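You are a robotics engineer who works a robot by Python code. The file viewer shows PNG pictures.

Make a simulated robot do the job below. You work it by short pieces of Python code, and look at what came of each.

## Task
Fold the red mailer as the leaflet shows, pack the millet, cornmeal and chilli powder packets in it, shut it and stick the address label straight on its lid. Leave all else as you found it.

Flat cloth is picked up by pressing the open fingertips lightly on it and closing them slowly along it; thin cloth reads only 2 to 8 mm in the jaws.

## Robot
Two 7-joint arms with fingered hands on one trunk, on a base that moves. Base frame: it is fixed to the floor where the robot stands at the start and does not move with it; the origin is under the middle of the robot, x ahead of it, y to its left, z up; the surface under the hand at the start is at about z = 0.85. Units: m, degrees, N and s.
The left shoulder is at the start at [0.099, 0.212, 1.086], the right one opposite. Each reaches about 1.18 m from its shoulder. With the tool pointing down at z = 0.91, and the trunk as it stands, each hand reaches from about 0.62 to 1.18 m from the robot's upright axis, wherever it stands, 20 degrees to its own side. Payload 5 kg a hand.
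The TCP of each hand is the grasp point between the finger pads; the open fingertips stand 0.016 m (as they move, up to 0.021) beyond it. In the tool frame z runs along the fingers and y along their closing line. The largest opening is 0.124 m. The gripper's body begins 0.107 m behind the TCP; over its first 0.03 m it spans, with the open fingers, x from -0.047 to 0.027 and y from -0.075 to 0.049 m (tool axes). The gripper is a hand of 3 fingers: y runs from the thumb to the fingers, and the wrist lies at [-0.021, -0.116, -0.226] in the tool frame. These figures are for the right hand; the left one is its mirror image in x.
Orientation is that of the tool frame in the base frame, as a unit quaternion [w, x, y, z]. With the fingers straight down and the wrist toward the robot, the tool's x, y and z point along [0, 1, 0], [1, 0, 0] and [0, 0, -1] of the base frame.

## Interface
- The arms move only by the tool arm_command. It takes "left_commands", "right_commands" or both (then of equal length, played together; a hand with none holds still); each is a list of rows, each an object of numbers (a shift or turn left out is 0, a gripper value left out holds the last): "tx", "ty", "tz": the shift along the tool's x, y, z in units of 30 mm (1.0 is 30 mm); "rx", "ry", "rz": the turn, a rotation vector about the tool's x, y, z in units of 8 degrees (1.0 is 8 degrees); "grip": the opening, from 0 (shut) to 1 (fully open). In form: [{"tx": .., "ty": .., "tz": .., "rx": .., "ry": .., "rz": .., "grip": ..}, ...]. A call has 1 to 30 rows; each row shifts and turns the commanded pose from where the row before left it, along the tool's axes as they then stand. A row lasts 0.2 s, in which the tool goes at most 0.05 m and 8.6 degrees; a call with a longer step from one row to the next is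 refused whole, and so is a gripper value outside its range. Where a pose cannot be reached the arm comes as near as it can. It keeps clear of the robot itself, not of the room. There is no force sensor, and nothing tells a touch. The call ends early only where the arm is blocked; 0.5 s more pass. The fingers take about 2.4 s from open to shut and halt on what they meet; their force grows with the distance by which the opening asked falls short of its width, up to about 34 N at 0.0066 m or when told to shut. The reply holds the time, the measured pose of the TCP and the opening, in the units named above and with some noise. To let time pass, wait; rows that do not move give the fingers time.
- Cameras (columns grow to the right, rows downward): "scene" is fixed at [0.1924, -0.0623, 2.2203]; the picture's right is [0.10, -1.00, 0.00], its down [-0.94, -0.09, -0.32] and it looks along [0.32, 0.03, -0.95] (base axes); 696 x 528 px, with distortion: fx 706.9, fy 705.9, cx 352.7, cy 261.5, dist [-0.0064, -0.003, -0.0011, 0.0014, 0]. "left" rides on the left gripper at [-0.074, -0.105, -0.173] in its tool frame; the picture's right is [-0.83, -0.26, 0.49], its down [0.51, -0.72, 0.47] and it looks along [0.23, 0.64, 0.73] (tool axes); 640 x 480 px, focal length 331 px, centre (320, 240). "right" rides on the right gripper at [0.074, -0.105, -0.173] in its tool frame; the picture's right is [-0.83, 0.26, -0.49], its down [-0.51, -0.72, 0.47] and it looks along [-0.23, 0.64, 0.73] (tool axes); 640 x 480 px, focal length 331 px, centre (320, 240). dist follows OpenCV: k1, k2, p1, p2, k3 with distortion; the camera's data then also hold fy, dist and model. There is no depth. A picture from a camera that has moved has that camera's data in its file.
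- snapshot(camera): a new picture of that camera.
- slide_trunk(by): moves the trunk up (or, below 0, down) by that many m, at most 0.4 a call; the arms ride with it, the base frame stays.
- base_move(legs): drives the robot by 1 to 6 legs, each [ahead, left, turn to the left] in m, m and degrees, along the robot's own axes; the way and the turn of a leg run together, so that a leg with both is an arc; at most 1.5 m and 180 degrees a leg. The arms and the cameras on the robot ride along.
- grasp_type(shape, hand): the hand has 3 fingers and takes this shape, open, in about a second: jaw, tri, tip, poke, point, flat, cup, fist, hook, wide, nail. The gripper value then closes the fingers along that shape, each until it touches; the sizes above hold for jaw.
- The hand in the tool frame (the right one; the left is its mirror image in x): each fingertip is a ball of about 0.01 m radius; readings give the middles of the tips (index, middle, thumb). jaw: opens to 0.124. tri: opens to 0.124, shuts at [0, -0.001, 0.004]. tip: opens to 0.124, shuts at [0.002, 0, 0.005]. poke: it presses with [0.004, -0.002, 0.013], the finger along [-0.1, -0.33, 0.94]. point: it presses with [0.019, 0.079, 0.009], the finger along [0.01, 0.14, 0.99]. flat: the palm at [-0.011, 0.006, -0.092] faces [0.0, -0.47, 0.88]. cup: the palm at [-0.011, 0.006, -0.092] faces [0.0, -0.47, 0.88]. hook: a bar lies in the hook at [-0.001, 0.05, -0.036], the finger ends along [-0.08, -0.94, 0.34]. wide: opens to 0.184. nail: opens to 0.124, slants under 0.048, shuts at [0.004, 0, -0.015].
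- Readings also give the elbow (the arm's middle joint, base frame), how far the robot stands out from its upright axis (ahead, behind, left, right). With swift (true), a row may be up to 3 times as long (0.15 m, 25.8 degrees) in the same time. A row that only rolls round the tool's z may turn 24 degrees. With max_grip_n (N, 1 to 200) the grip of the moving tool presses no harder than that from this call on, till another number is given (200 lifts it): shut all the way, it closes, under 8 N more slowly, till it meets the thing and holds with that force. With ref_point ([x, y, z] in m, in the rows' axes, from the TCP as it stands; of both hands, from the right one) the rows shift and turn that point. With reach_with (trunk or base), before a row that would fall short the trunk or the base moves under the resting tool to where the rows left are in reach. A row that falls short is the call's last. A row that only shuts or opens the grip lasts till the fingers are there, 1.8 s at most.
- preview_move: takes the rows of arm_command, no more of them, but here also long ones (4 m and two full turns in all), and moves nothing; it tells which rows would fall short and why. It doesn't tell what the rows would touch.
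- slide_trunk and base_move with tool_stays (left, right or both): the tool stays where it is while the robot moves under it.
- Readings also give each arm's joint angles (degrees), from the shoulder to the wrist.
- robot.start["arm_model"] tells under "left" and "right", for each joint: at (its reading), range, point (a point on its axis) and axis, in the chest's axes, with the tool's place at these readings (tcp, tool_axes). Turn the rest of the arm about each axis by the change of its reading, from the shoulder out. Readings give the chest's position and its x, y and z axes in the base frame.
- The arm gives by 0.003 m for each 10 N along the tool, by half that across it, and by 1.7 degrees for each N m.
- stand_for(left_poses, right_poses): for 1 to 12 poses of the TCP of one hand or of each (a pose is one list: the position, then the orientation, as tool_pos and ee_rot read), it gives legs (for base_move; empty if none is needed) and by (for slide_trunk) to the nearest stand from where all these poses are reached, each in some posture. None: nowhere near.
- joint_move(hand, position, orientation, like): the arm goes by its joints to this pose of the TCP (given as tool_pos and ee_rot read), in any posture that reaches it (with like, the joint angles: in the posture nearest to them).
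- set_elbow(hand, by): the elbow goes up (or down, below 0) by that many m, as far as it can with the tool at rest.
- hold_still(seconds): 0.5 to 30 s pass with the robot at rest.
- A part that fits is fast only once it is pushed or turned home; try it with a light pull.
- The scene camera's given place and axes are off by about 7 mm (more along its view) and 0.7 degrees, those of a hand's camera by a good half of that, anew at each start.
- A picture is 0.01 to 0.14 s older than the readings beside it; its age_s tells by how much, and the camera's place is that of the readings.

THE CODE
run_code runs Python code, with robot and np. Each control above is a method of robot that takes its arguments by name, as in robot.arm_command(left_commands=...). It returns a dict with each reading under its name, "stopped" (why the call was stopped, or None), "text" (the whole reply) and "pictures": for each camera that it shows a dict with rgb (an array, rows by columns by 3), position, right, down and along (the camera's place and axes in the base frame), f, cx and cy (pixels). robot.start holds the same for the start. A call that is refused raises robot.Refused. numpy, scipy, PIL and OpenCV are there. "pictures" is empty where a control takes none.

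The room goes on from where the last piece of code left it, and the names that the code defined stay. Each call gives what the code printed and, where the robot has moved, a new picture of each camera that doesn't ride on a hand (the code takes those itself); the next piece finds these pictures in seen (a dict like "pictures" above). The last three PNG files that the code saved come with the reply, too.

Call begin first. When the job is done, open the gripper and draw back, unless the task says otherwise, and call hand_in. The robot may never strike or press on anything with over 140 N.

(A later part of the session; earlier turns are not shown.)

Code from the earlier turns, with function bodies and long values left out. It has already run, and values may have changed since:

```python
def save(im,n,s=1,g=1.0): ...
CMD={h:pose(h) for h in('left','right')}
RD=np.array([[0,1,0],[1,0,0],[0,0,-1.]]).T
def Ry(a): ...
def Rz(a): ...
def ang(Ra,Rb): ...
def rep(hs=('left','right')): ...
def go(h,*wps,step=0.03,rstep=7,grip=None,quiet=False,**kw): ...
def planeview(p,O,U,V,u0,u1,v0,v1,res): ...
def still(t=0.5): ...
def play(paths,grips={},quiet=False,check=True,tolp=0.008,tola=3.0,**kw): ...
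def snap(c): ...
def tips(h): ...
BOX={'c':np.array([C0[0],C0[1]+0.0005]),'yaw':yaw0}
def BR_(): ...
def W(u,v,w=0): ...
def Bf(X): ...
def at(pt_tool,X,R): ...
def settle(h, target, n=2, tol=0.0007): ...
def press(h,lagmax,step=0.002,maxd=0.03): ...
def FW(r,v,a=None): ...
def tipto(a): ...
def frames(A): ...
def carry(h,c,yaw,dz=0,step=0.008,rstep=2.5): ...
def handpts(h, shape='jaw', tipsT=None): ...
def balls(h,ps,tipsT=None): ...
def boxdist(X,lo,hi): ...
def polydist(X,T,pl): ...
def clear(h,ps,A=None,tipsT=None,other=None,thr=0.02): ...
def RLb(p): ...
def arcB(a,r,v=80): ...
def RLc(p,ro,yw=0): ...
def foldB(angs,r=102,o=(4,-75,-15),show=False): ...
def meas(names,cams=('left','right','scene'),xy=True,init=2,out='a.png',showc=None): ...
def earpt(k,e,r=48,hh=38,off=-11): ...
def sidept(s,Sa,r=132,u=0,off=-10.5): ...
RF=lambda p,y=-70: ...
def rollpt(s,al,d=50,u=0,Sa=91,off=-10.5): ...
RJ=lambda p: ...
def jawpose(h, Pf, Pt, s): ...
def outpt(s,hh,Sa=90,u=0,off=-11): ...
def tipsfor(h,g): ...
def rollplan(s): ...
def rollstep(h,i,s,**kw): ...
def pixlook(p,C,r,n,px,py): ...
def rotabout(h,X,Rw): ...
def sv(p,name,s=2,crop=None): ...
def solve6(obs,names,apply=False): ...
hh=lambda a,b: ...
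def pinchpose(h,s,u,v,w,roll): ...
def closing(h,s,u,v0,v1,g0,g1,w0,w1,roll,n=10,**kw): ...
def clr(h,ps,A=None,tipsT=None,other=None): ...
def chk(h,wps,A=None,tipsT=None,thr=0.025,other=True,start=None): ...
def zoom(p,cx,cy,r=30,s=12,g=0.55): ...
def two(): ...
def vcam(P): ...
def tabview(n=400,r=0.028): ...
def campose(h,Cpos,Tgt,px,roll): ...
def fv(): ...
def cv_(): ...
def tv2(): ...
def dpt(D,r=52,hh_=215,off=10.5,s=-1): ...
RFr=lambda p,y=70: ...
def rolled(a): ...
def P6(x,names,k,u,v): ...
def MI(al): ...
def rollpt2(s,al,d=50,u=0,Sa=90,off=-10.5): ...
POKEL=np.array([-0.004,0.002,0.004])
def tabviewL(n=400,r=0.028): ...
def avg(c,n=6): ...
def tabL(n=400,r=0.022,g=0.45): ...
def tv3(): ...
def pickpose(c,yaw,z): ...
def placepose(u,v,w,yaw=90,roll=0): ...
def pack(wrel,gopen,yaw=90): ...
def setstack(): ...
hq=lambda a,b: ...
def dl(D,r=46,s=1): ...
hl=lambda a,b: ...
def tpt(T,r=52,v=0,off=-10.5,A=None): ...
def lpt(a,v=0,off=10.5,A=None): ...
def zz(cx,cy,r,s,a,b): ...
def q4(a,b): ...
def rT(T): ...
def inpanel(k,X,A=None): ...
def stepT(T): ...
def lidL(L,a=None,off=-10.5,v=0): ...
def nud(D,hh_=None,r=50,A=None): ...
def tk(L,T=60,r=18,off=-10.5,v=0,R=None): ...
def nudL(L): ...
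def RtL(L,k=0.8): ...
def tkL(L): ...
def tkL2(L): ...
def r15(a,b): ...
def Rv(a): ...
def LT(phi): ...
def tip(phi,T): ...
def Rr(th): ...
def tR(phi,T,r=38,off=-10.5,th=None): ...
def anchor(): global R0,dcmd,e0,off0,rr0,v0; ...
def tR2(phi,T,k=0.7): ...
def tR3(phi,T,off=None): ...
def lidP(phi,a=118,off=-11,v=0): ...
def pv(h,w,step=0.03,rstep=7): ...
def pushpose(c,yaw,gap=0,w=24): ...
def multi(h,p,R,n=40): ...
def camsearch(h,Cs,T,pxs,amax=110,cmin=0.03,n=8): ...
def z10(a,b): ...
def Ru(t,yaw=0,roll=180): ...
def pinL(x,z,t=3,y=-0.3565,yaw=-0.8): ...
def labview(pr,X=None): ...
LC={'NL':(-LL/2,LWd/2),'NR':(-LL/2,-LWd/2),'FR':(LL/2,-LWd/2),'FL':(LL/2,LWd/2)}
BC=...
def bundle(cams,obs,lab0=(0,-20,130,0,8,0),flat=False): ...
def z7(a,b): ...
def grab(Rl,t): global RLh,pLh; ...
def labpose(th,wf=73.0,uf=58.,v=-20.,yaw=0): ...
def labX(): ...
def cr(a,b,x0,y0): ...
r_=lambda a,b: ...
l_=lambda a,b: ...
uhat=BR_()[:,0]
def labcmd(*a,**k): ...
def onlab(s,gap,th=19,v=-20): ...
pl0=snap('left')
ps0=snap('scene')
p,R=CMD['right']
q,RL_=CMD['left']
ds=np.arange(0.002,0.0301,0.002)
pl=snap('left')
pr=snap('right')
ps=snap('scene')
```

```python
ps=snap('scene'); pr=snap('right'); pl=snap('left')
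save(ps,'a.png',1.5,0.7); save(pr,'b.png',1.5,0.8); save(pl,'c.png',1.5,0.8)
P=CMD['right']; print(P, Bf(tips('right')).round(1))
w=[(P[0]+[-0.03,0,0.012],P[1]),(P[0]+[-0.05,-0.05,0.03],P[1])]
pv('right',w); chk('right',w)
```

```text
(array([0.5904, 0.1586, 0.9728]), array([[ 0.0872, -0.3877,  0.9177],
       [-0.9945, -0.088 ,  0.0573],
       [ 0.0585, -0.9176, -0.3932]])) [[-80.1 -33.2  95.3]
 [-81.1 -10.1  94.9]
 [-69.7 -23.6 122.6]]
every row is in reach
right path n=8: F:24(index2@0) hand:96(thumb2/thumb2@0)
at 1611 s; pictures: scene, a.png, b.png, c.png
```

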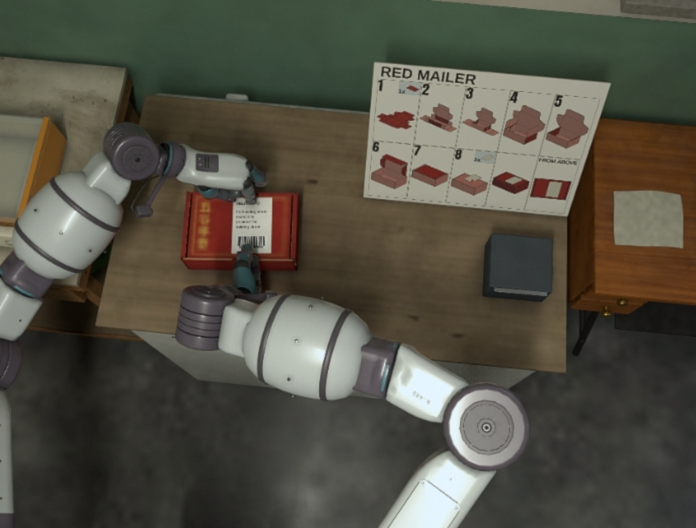

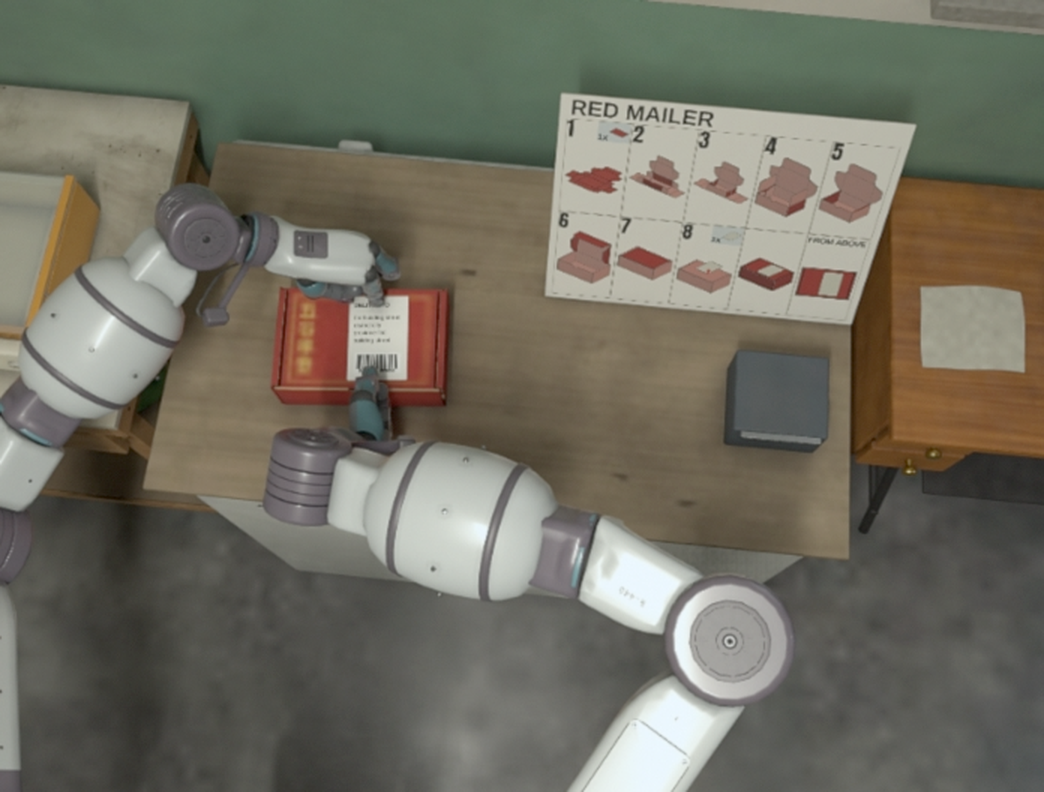

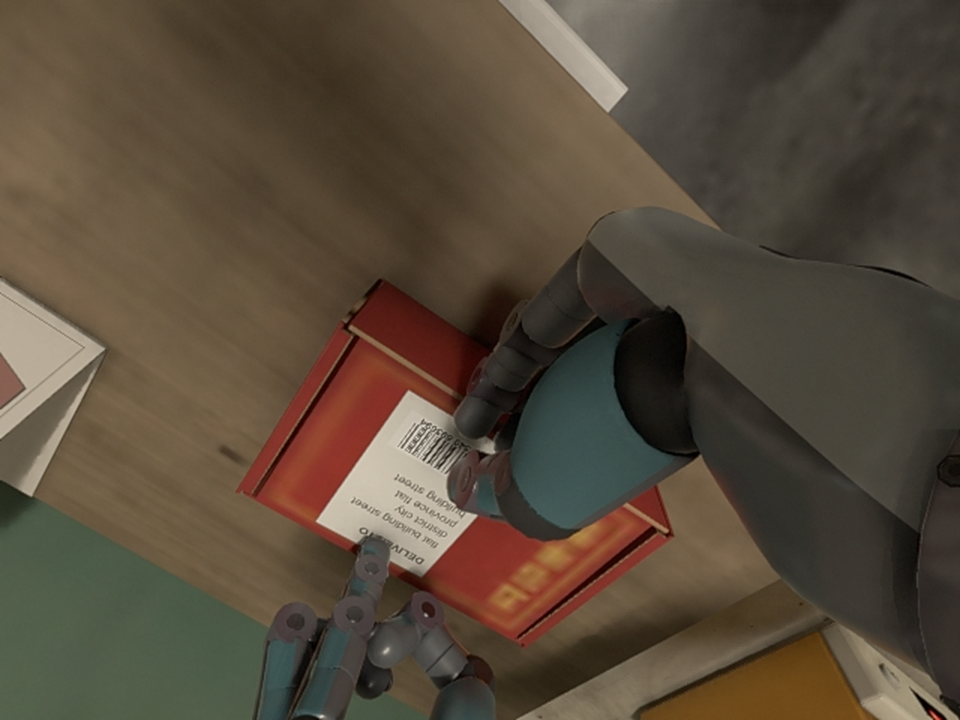

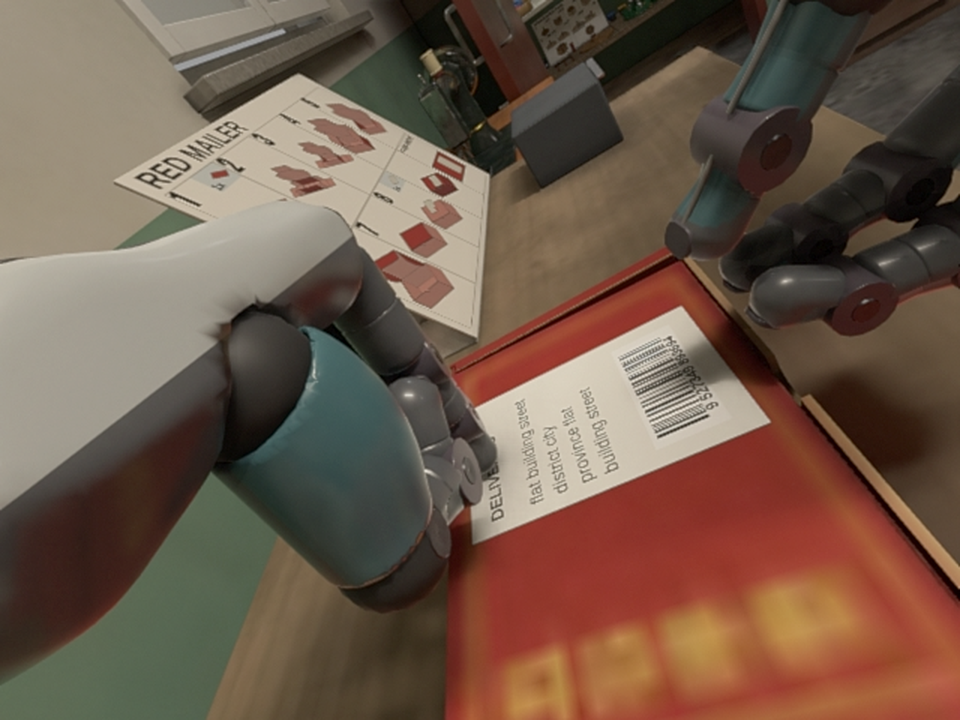

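```python
P=CMD['right']
w=[(P[0]+[-0.03,0,0.012],P[1]),(P[0]+[-0.05,-0.05,0.03],P[1]),(P[0]+[-0.05,-0.13,0.05],P[1])]
if pv('right',w):
    chk('right',w); go('right',*w,step=0.02)
still()
ps=snap('scene'); pr=snap('right'); pl=snap('left')
save(zoom(ps,240,230,70,7),'a.png'); save(pr,'b.png',2,0.8); save(pl,'c.png',2,0.8)
print(BC,LC)
```

```text
every row is in reach
right path n=15: F:24(index2@0) hand:96(thumb2/thumb2@0)
right pos [0.5402 0.0277 1.0243] err [-0.2 -0.9  1.5] ang 0.4 open 0.009 t 1613.0
{'tFL': (-70, 108.7, 71.8), 'tFR': (-70, -108.7, 71.8), 'tBL': (70, 108.7, 71.8), 'tBR': (70, -108.7, 71.8), 'bFL': (-71, 108.7, 0), 'bFR': (-71, -108.7, 0), 'bBL': (70, 108.7, 0), 'bBR': (70, -108.7, 0)} {'NL': (-57.0, 38.0), 'NR': (-57.0, -38.0), 'FR': (57.0, -38.0), 'FL': (57.0, 38.0)}
at 1614 s; pictures: scene, a.png, b.png, c.png
```

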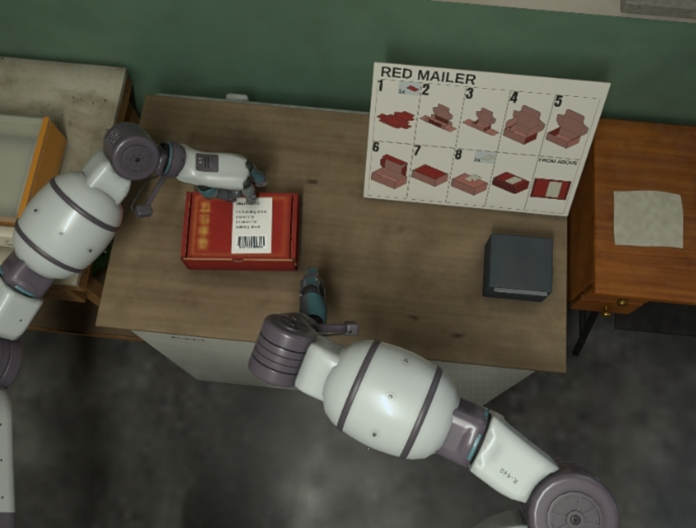

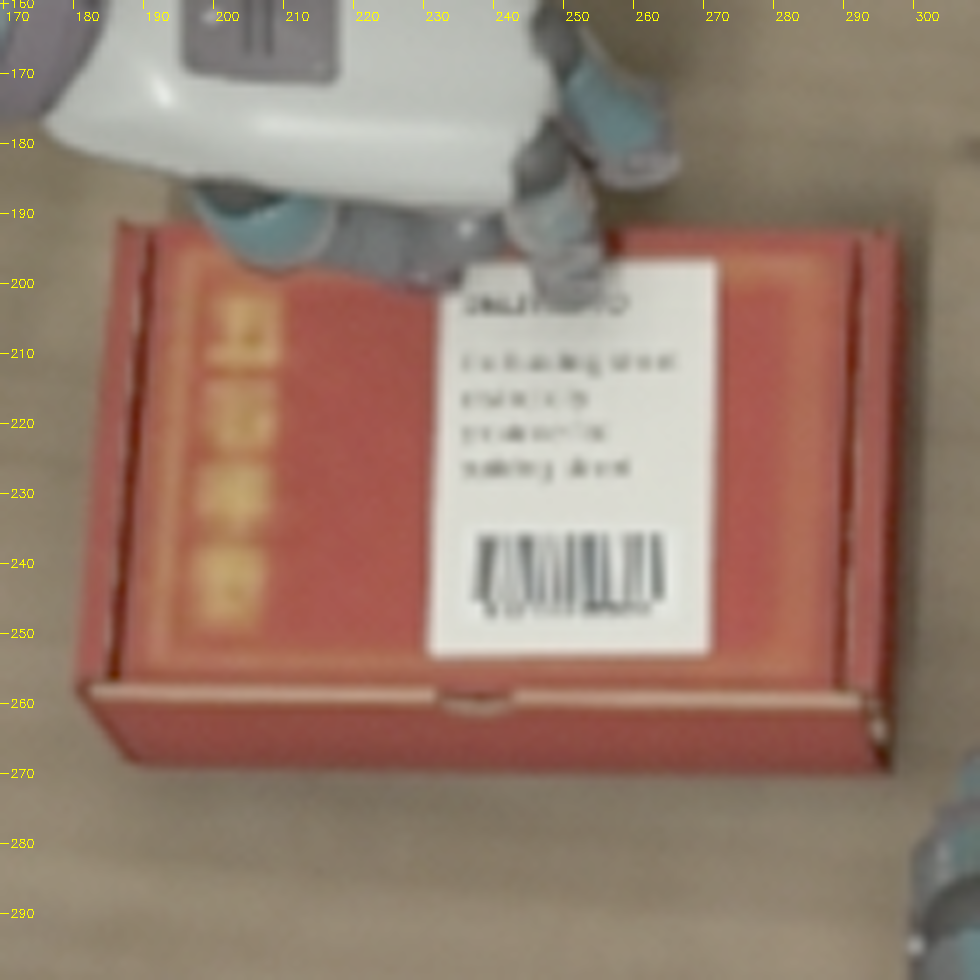

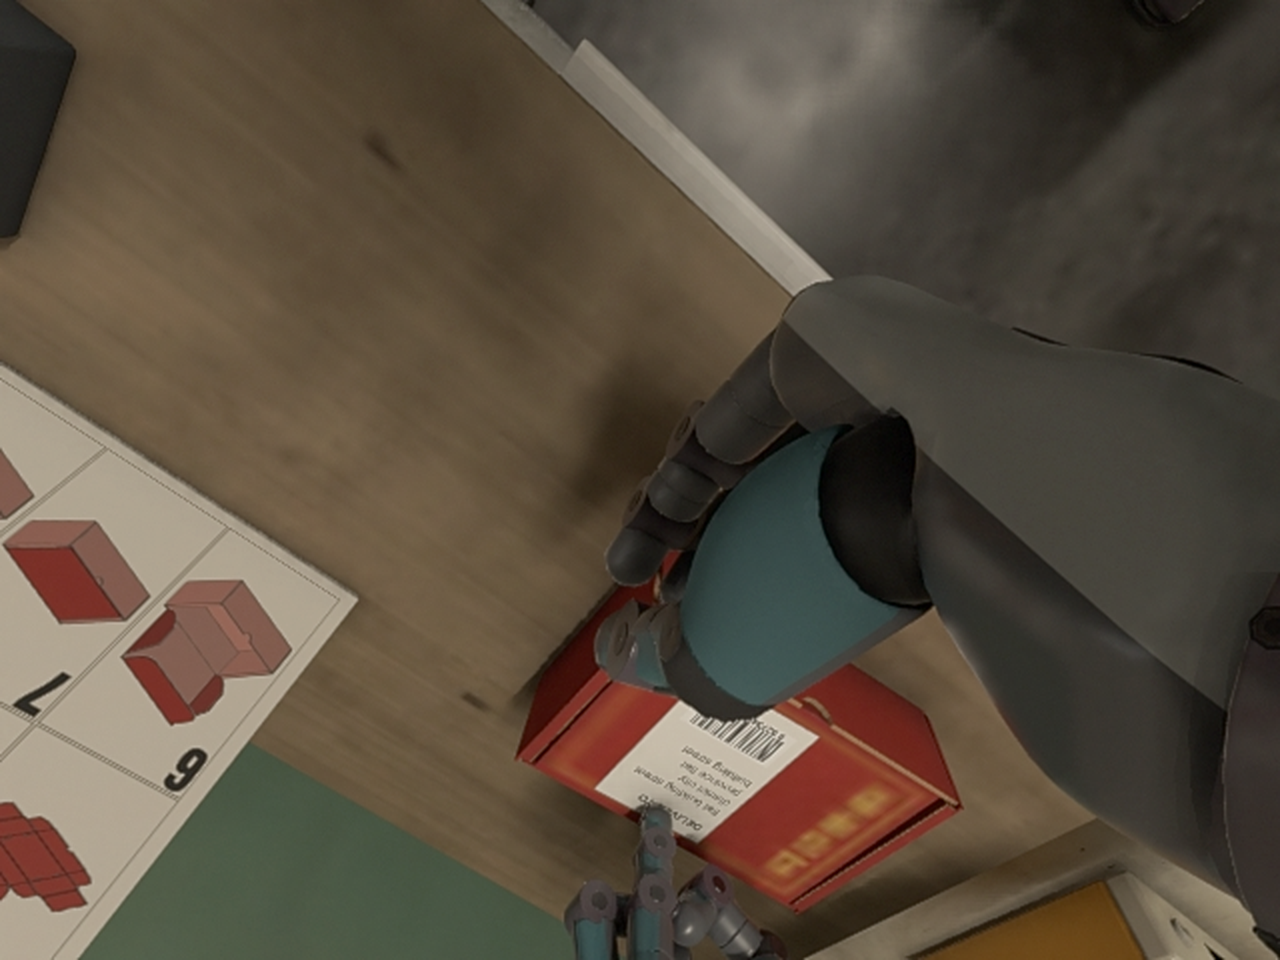

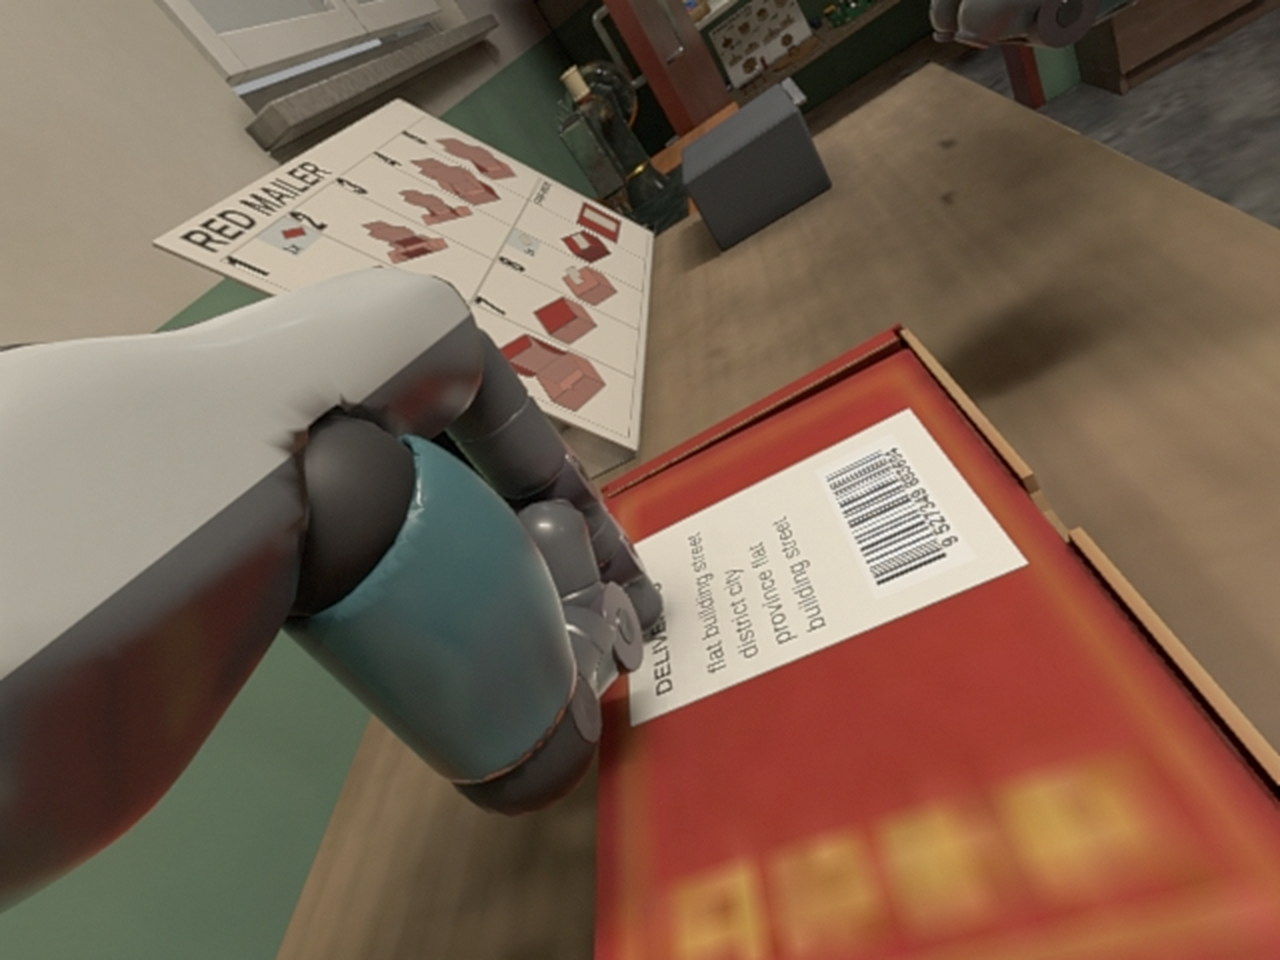

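```python
C=W(0,0,70)
U=-(W(0,1,0)-W(0,0,0))*1000; V=(W(1,0,0)-W(0,0,0))*1000
Vl=V*np.cos(np.radians(1.8))+np.array([0,0,1])*np.sin(np.radians(1.8))
for p,n in[(pl,'a.png'),(ps,'b.png'),(pr,'c.png')]:
    im=planeview(p,C,U,Vl,-0.125,0.125,-0.09,0.09,0.00022)
    save(im,n,1,0.8)
```

```text
at 1614 s; pictures: a.png, b.png, c.png
```

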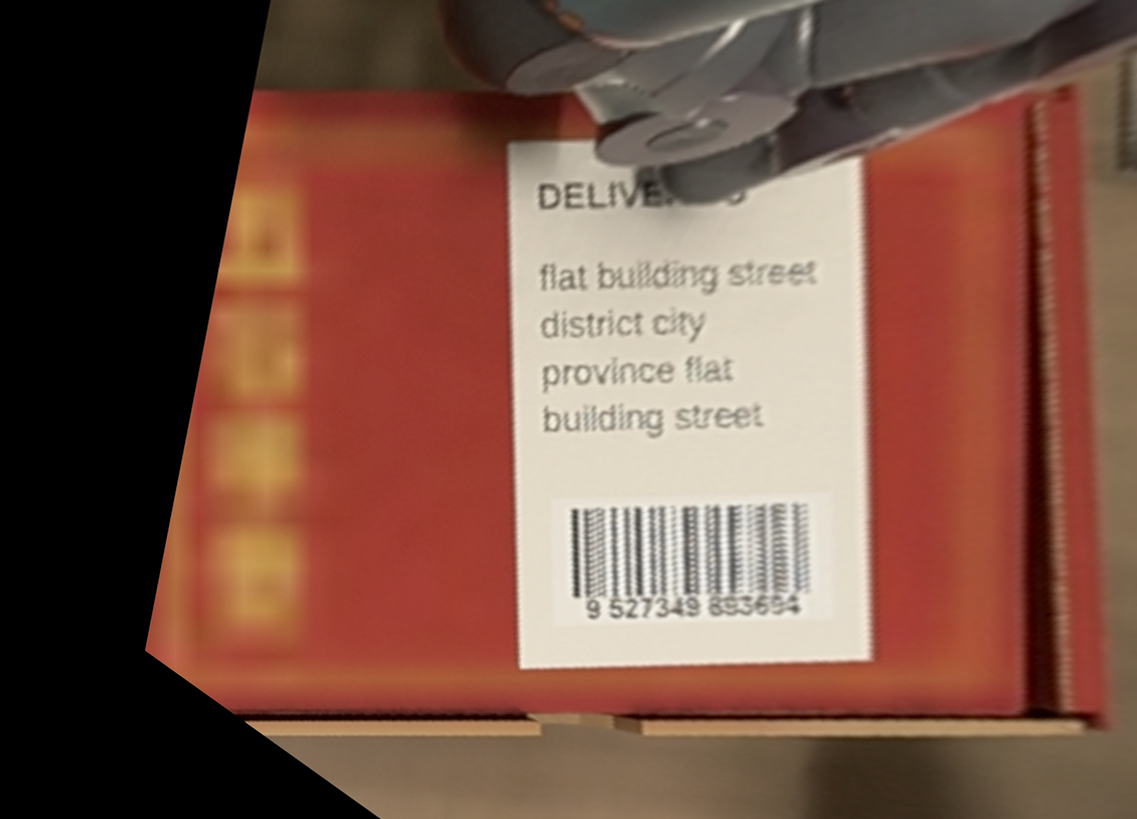

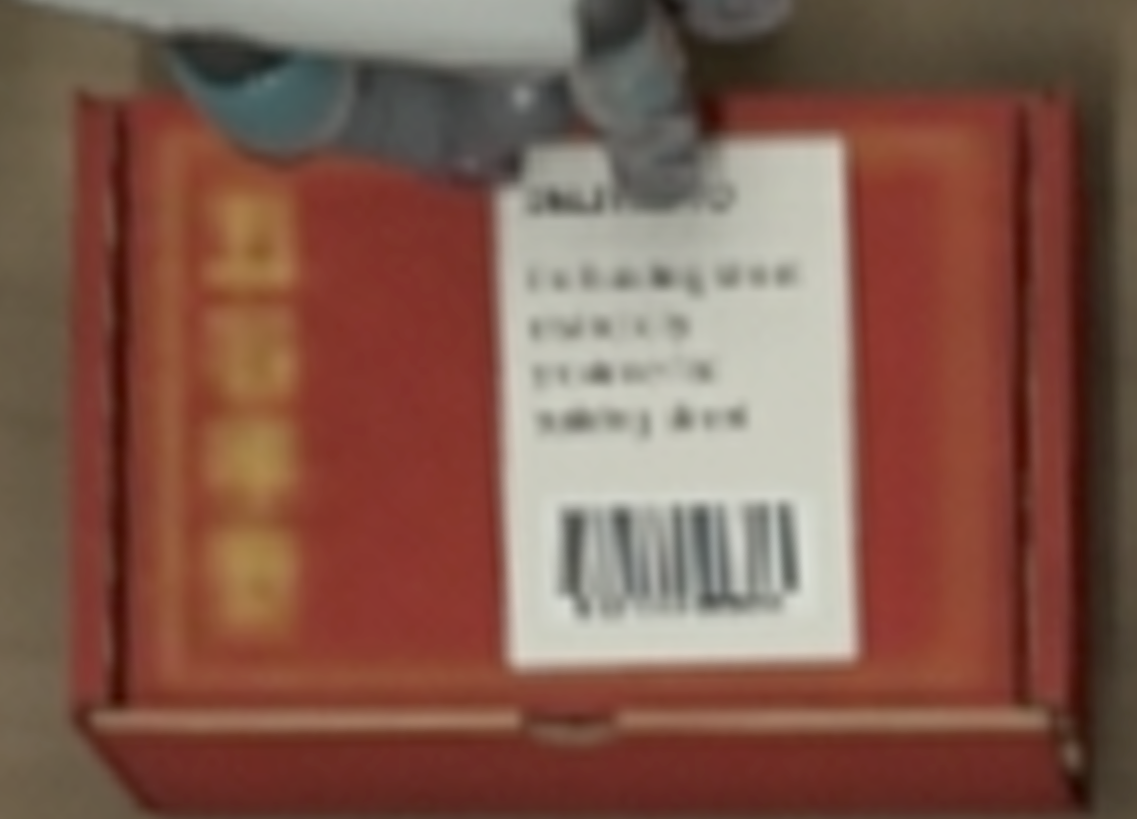

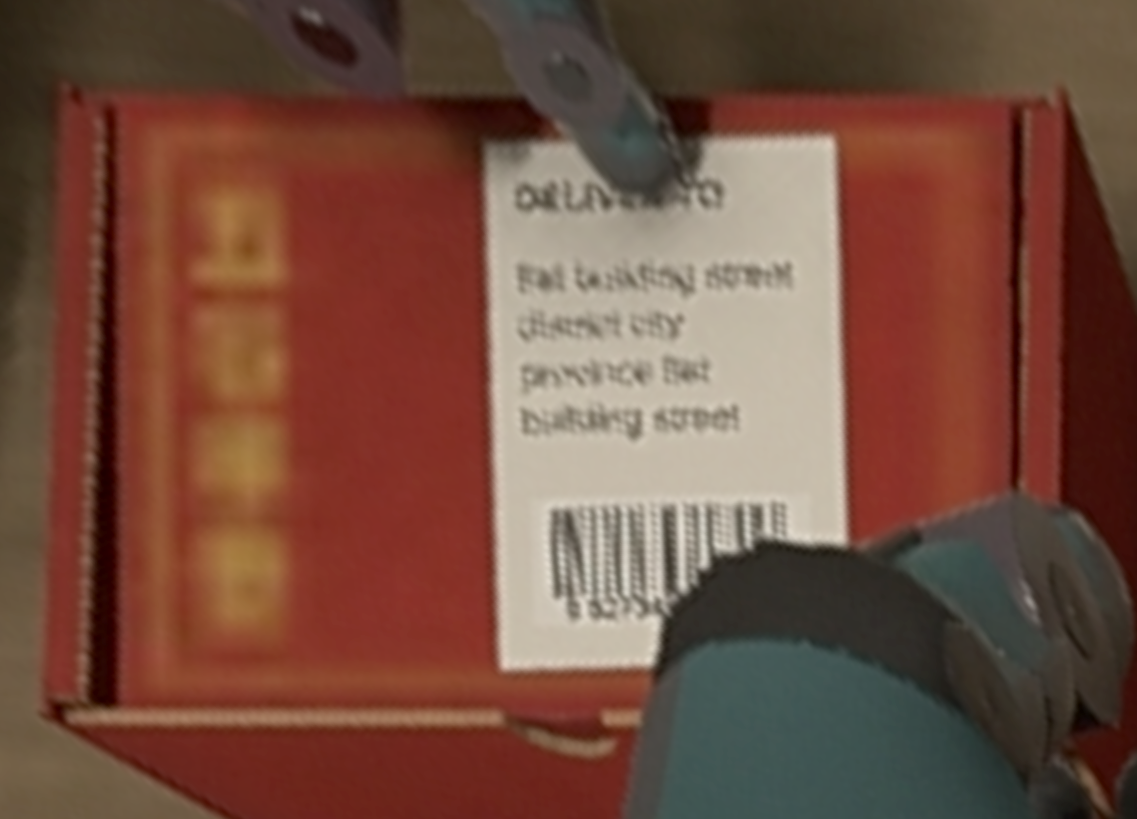

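```python
Rt=BR_()@Rz(-85)@Ry(-17)@RD
print(Bf(tips('left')).round(1), POKEL, ang(CMD['left'][1],Rt))
P0=CMD['left']
print(Bf(P0[0]+P0[1]@np.array(POKEL)).round(1))
for uv in [(0,-21),(-45,-21),(-45,5),(-45,-47),(45,5),(45,-47)]:
    Pp=at(POKEL,W(*uv,80),Rt); pv('left',[Pp]); chk('left',[Pp],start=at(POKEL,W(*uv,95),Rt),thr=0.03)
```

```text
[[ 47.1 -19.   81.9]
 [ 63.1   4.9 139.4]
 [ 42.    0.9 131.3]] [-0.004  0.002  0.004] 0.03650393408661158
[ 47.1 -20.   79.2]
every row is in reach
left path n=2: L:1(index2@1) hand:146(palm/thumb2@1)
every row is in reach
left path n=2: L:3(index2@1) T:11(index2@1) F:16(index2@1) hand:118(palm/thumb2@1)
every row is in reach
left path n=2: L:3(index2@1) T:11(index2@1) F:16(index2@1) hand:140(palm/thumb2@1)
every row is in reach
left path n=2: L:3(index2@1) T:11(index2@1) F:16(index2@1) hand:97(palm/thumb2@1)
every row is in reach
left path n=2: L:0(index2@1) B:18(index2@1) hand:196(palm/thumb2@1)
every row is in reach
left path n=2: L:0(index2@1) B:18(index2@1) hand:165(palm/thumb2@1)
at 1614 s; pictures: scene
```

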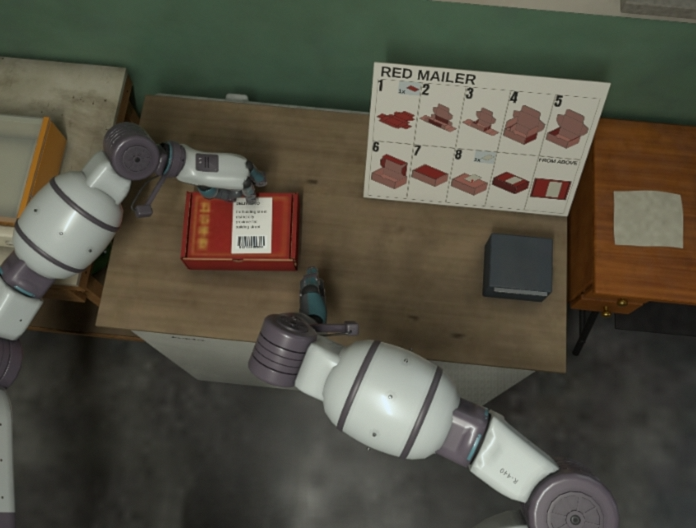

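```python
def lidw(u): return 70+u*2/70+10.3   # ball centre at touch
def dab(u,v,depth=0.004,hold=1.0,up=0.010):
    w0=lidw(u)
    Pa=at(POKEL,W(u,v,w0+up*1000),Rt)
    go('left',Pa,quiet=True,step=0.02); settle('left',Pa)
    Pb=at(POKEL,W(u,v,w0+2),Rt); go('left',Pb,quiet=True,step=0.004)
    press('left',depth,0.0015,0.012)
    still(hold); t=Bf(tips('left'))[0]
    c=CMD['left']; print('   cmd w %.1f meas'%Bf(c[0]+c[1]@np.array(POKEL))[2],t.round(1))
    p=(snap('left'),snap('right'))
    go('left',Pa,quiet=True,step=0.004,tolp=0.02)
    return p
go('left',P0[0]+[0,0,-0.0015],quiet=True,tolp=0.02,tola=6); still(1.0); print(Bf(tips('left')).round(1))
go('left',P0[0]+[0,0,0.013],quiet=True,step=0.004,tolp=0.02)
pl1,pr1=dab(0,-21)
still(); ps=snap('scene'); pl=snap('left')
save(zoom(ps,240,230,70,7),'a.png'); save(pl1,'b.png',1.5,0.8); save(pl,'c.png',1.5,0.8)
```

```text
[[ 47.3 -19.   81.8]
 [ 63.2   5.  139.2]
 [ 42.2   0.9 131.2]]
left lags [0.1, 1.0, 2.4, 4.1] ang 0.2 tips [[1.7, -22.2, 80.1], [17.2, 1.9, 137.3], [-3.9, -1.9, 129.2]]
   cmd w 76.3 meas [  0.2 -21.6  78.9]
at 1625 s; pictures: scene, a.png, b.png, c.png
```

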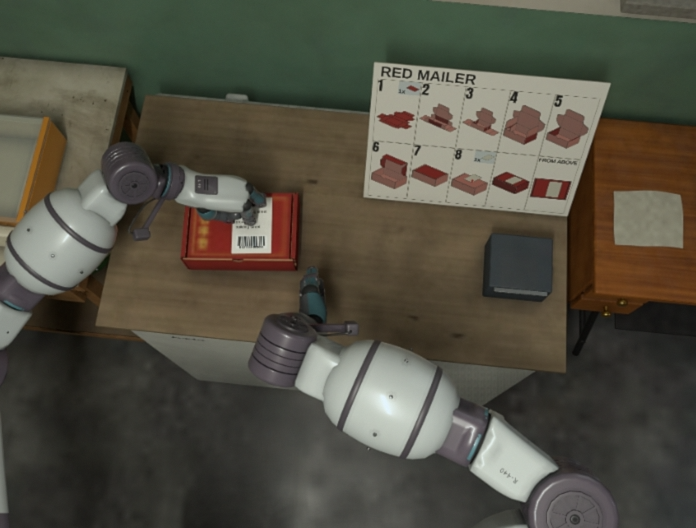

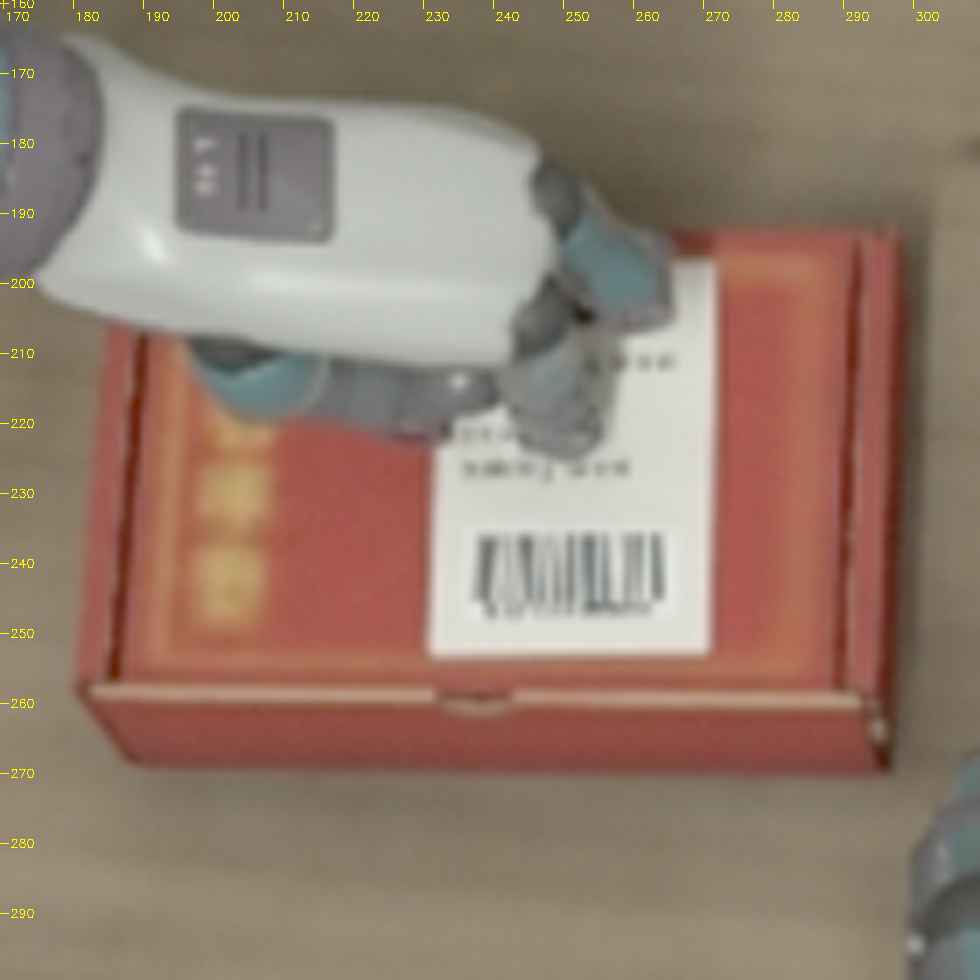

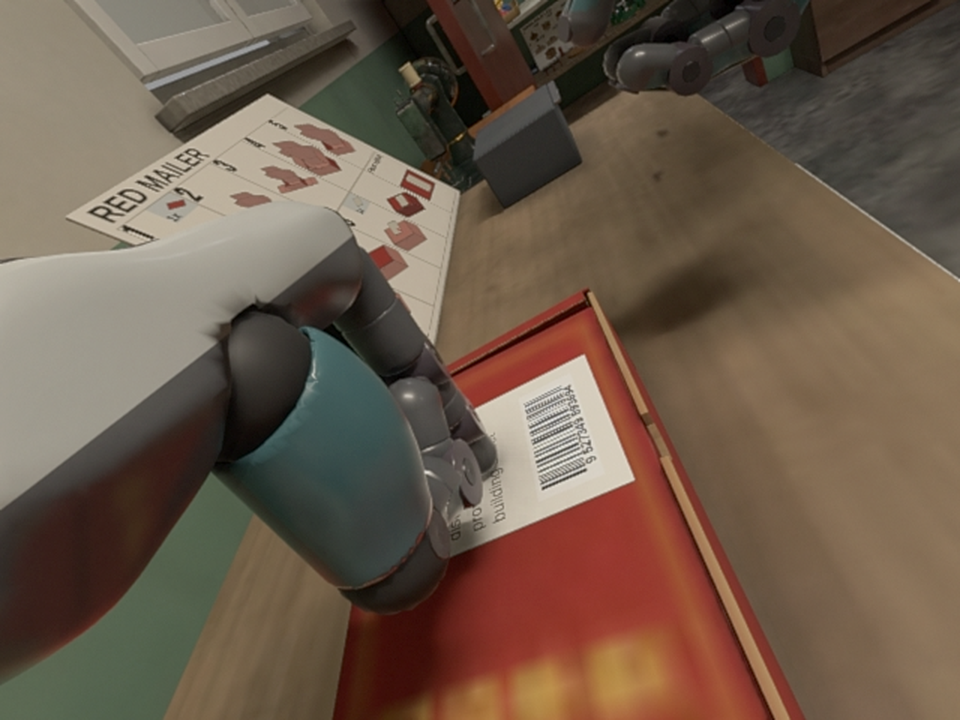

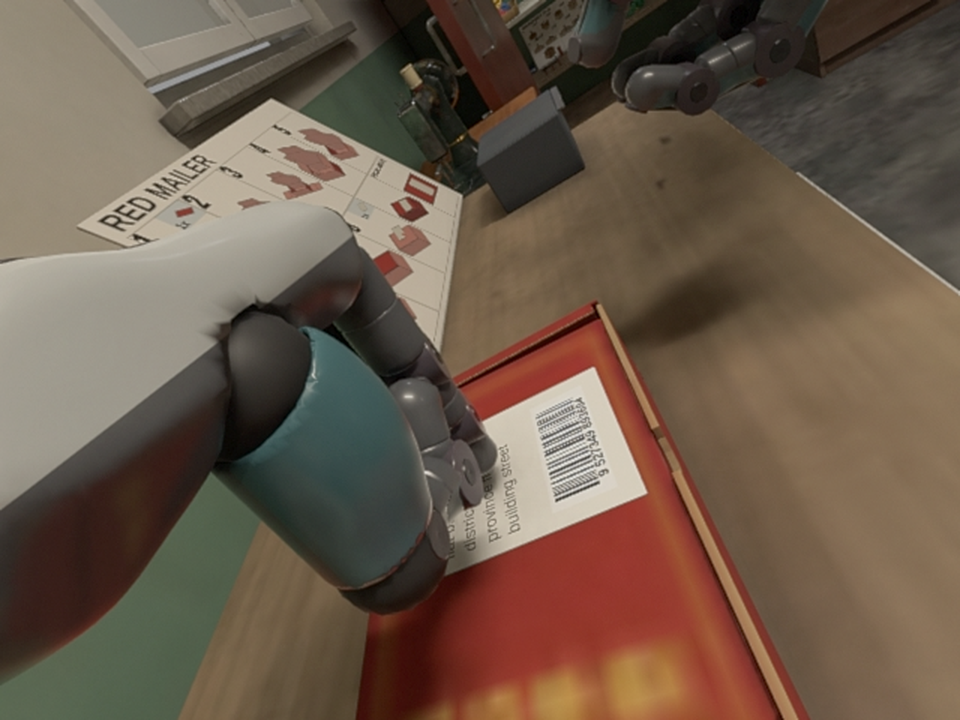

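```python
for uv in [(-43,-22),(-44,4),(-44,-49),(2,-50),(47,-50),(47,4),(2,4)]:
    print(uv); pl1,pr1=dab(*uv,depth=0.004,hold=0.8)
still(); ps=snap('scene'); pl=snap('left')
save(zoom(ps,240,230,70,7),'a.png'); save(pl,'c.png',1.5,0.8)
```

```text
(-43, -22)
left lags [1.3, 0.2, 2.0, 3.6, 4.8] ang 0.3 tips [[-42.6, -21.3, 78.0], [-26.7, 3.6, 135.7], [-48.9, 0.5, 128.2]]
   cmd w 73.6 meas [-43.4 -20.8  77.3]
(-44, 4)
left lags [0.2, 1.2, 1.1, 3.9, 5.2] ang 0.5 tips [[-47.4, 4.3, 77.6], [-30.9, 28.0, 135.5], [-51.6, 24.5, 127.8]]
   cmd w 73.5 meas [-48.3   4.8  76. ]
(-44, -49)
left lags [-1.0, -0.0, 1.4, 2.9, 4.4] ang 0.1 tips [[-46.1, -47.9, 77.8], [-30.9, -23.9, 135.4], [-51.0, -27.7, 127.9]]
   cmd w 73.5 meas [-46.5 -47.6  78.2]
(2, -50)
left lags [-0.2, 0.8, 2.5, 4.2] ang 0.4 tips [[2.6, -49.6, 80.3], [18.2, -23.5, 137.0], [-3.8, -27.6, 129.4]]
   cmd w 76.4 meas [  2.6 -51.4  80.2]
(47, -50)
left lags [-2.2, -1.2, -0.0, 1.4, 4.5] ang 0.3 tips [[44.8, -51.0, 80.4], [59.5, -26.0, 138.6], [38.4, -29.3, 130.5]]
   cmd w 76.1 meas [ 45.  -48.4  79.8]
(47, 4)
left lags [1.3, 2.5, 4.1] ang 0.2 tips [[44.6, 4.0, 81.5], [61.1, 28.2, 138.6], [39.8, 24.6, 130.3]]
   cmd w 79.1 meas [44.5  4.  81.5]
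(2, 4)
left lags [-0.0, 1.4, 2.5, 3.4, 5.1] ang 0.2 tips [[0.7, 3.4, 77.9], [15.5, 28.9, 136.1], [-5.9, 25.0, 128.0]]
   cmd w 74.9 meas [ 0.9  3.9 78.2]
at 1687 s; pictures: scene, a.png, c.png
```

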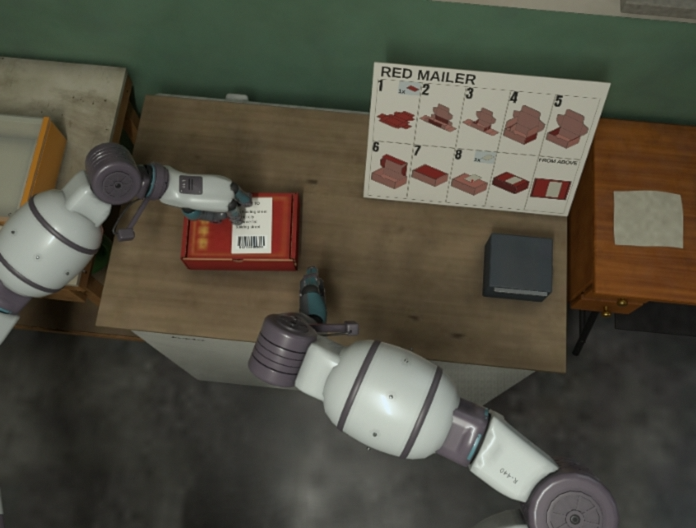

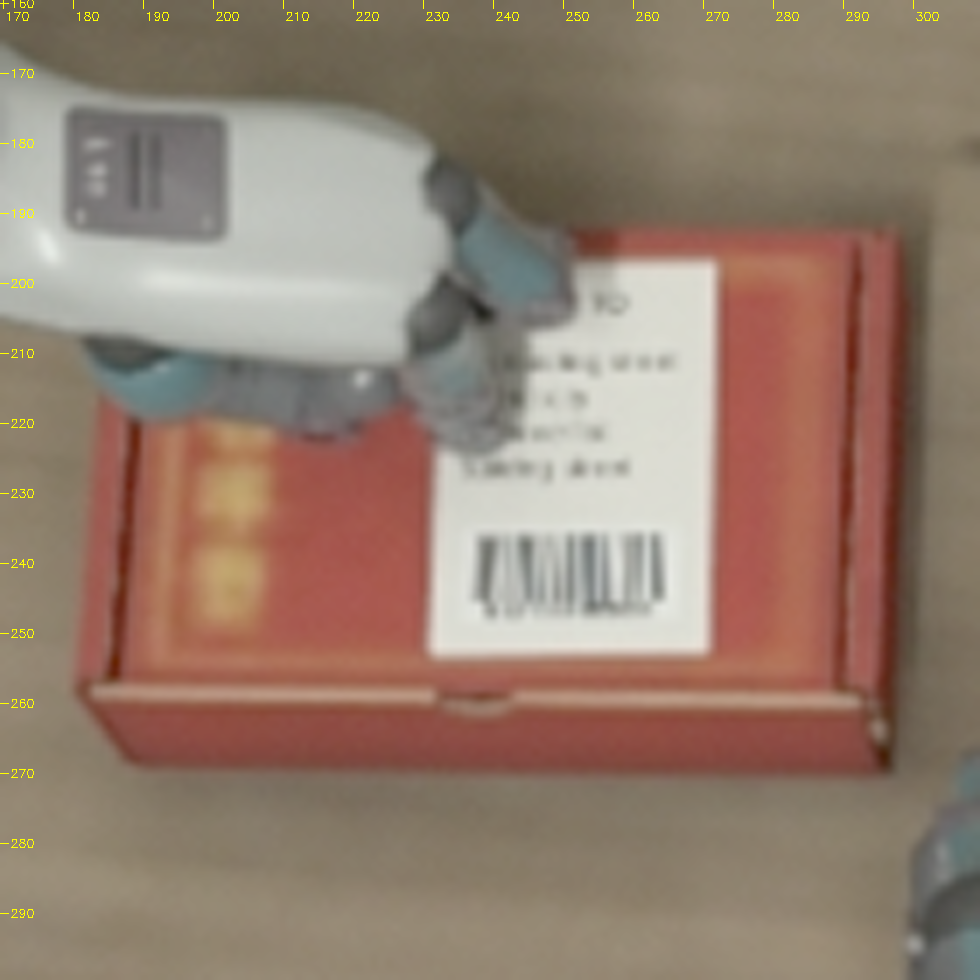

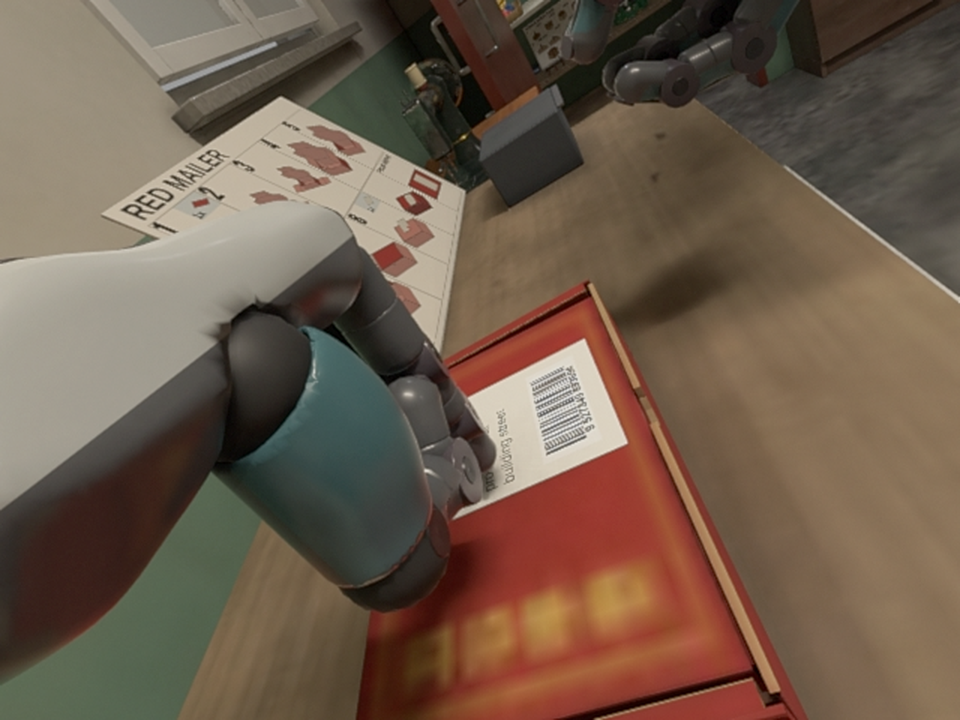

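```python
Pa=at(POKEL,W(2,-26,90),Rt); go('left',Pa,quiet=True); settle('left',Pa); still()
plA=snap('left'); prA=snap('right'); psA=snap('scene')
go('left',at(POKEL,W(2,-26,81),Rt),quiet=True,step=0.004); go('left',at(POKEL,W(2,-26,78),Rt),quiet=True,step=0.002,tolp=0.02); still(); print(Bf(tips('left'))[0].round(1))
for v in (-22,-18,-14):
    go('left',at(POKEL,W(2,v,78),Rt),quiet=True,step=0.002,tolp=0.02); still(); print(v,Bf(tips('left'))[0].round(1))
go('left',at(POKEL,W(2,-14,90),Rt),quiet=True,step=0.004,tolp=0.02); go('left',Pa,quiet=True); settle('left',Pa); still()
plB=snap('left'); prB=snap('right'); psB=snap('scene')
f=lambda p: planeview(p,C,U,Vl,-0.125,0.125,-0.09,0.09,0.0004)
save(np.vstack([np.hstack([f(plA),f(plB)]),np.hstack([f(prA),f(prB)]),np.hstack([f(psA),f(psB)])]),'a.png',1,0.8)
```

```text
[  1.4 -24.   78.7]
-22 [  1.1 -20.1  79. ]
-18 [  0.9 -16.   80.6]
-14 [  1.3 -12.4  79.6]
at 1699 s; pictures: scene, a.png
```

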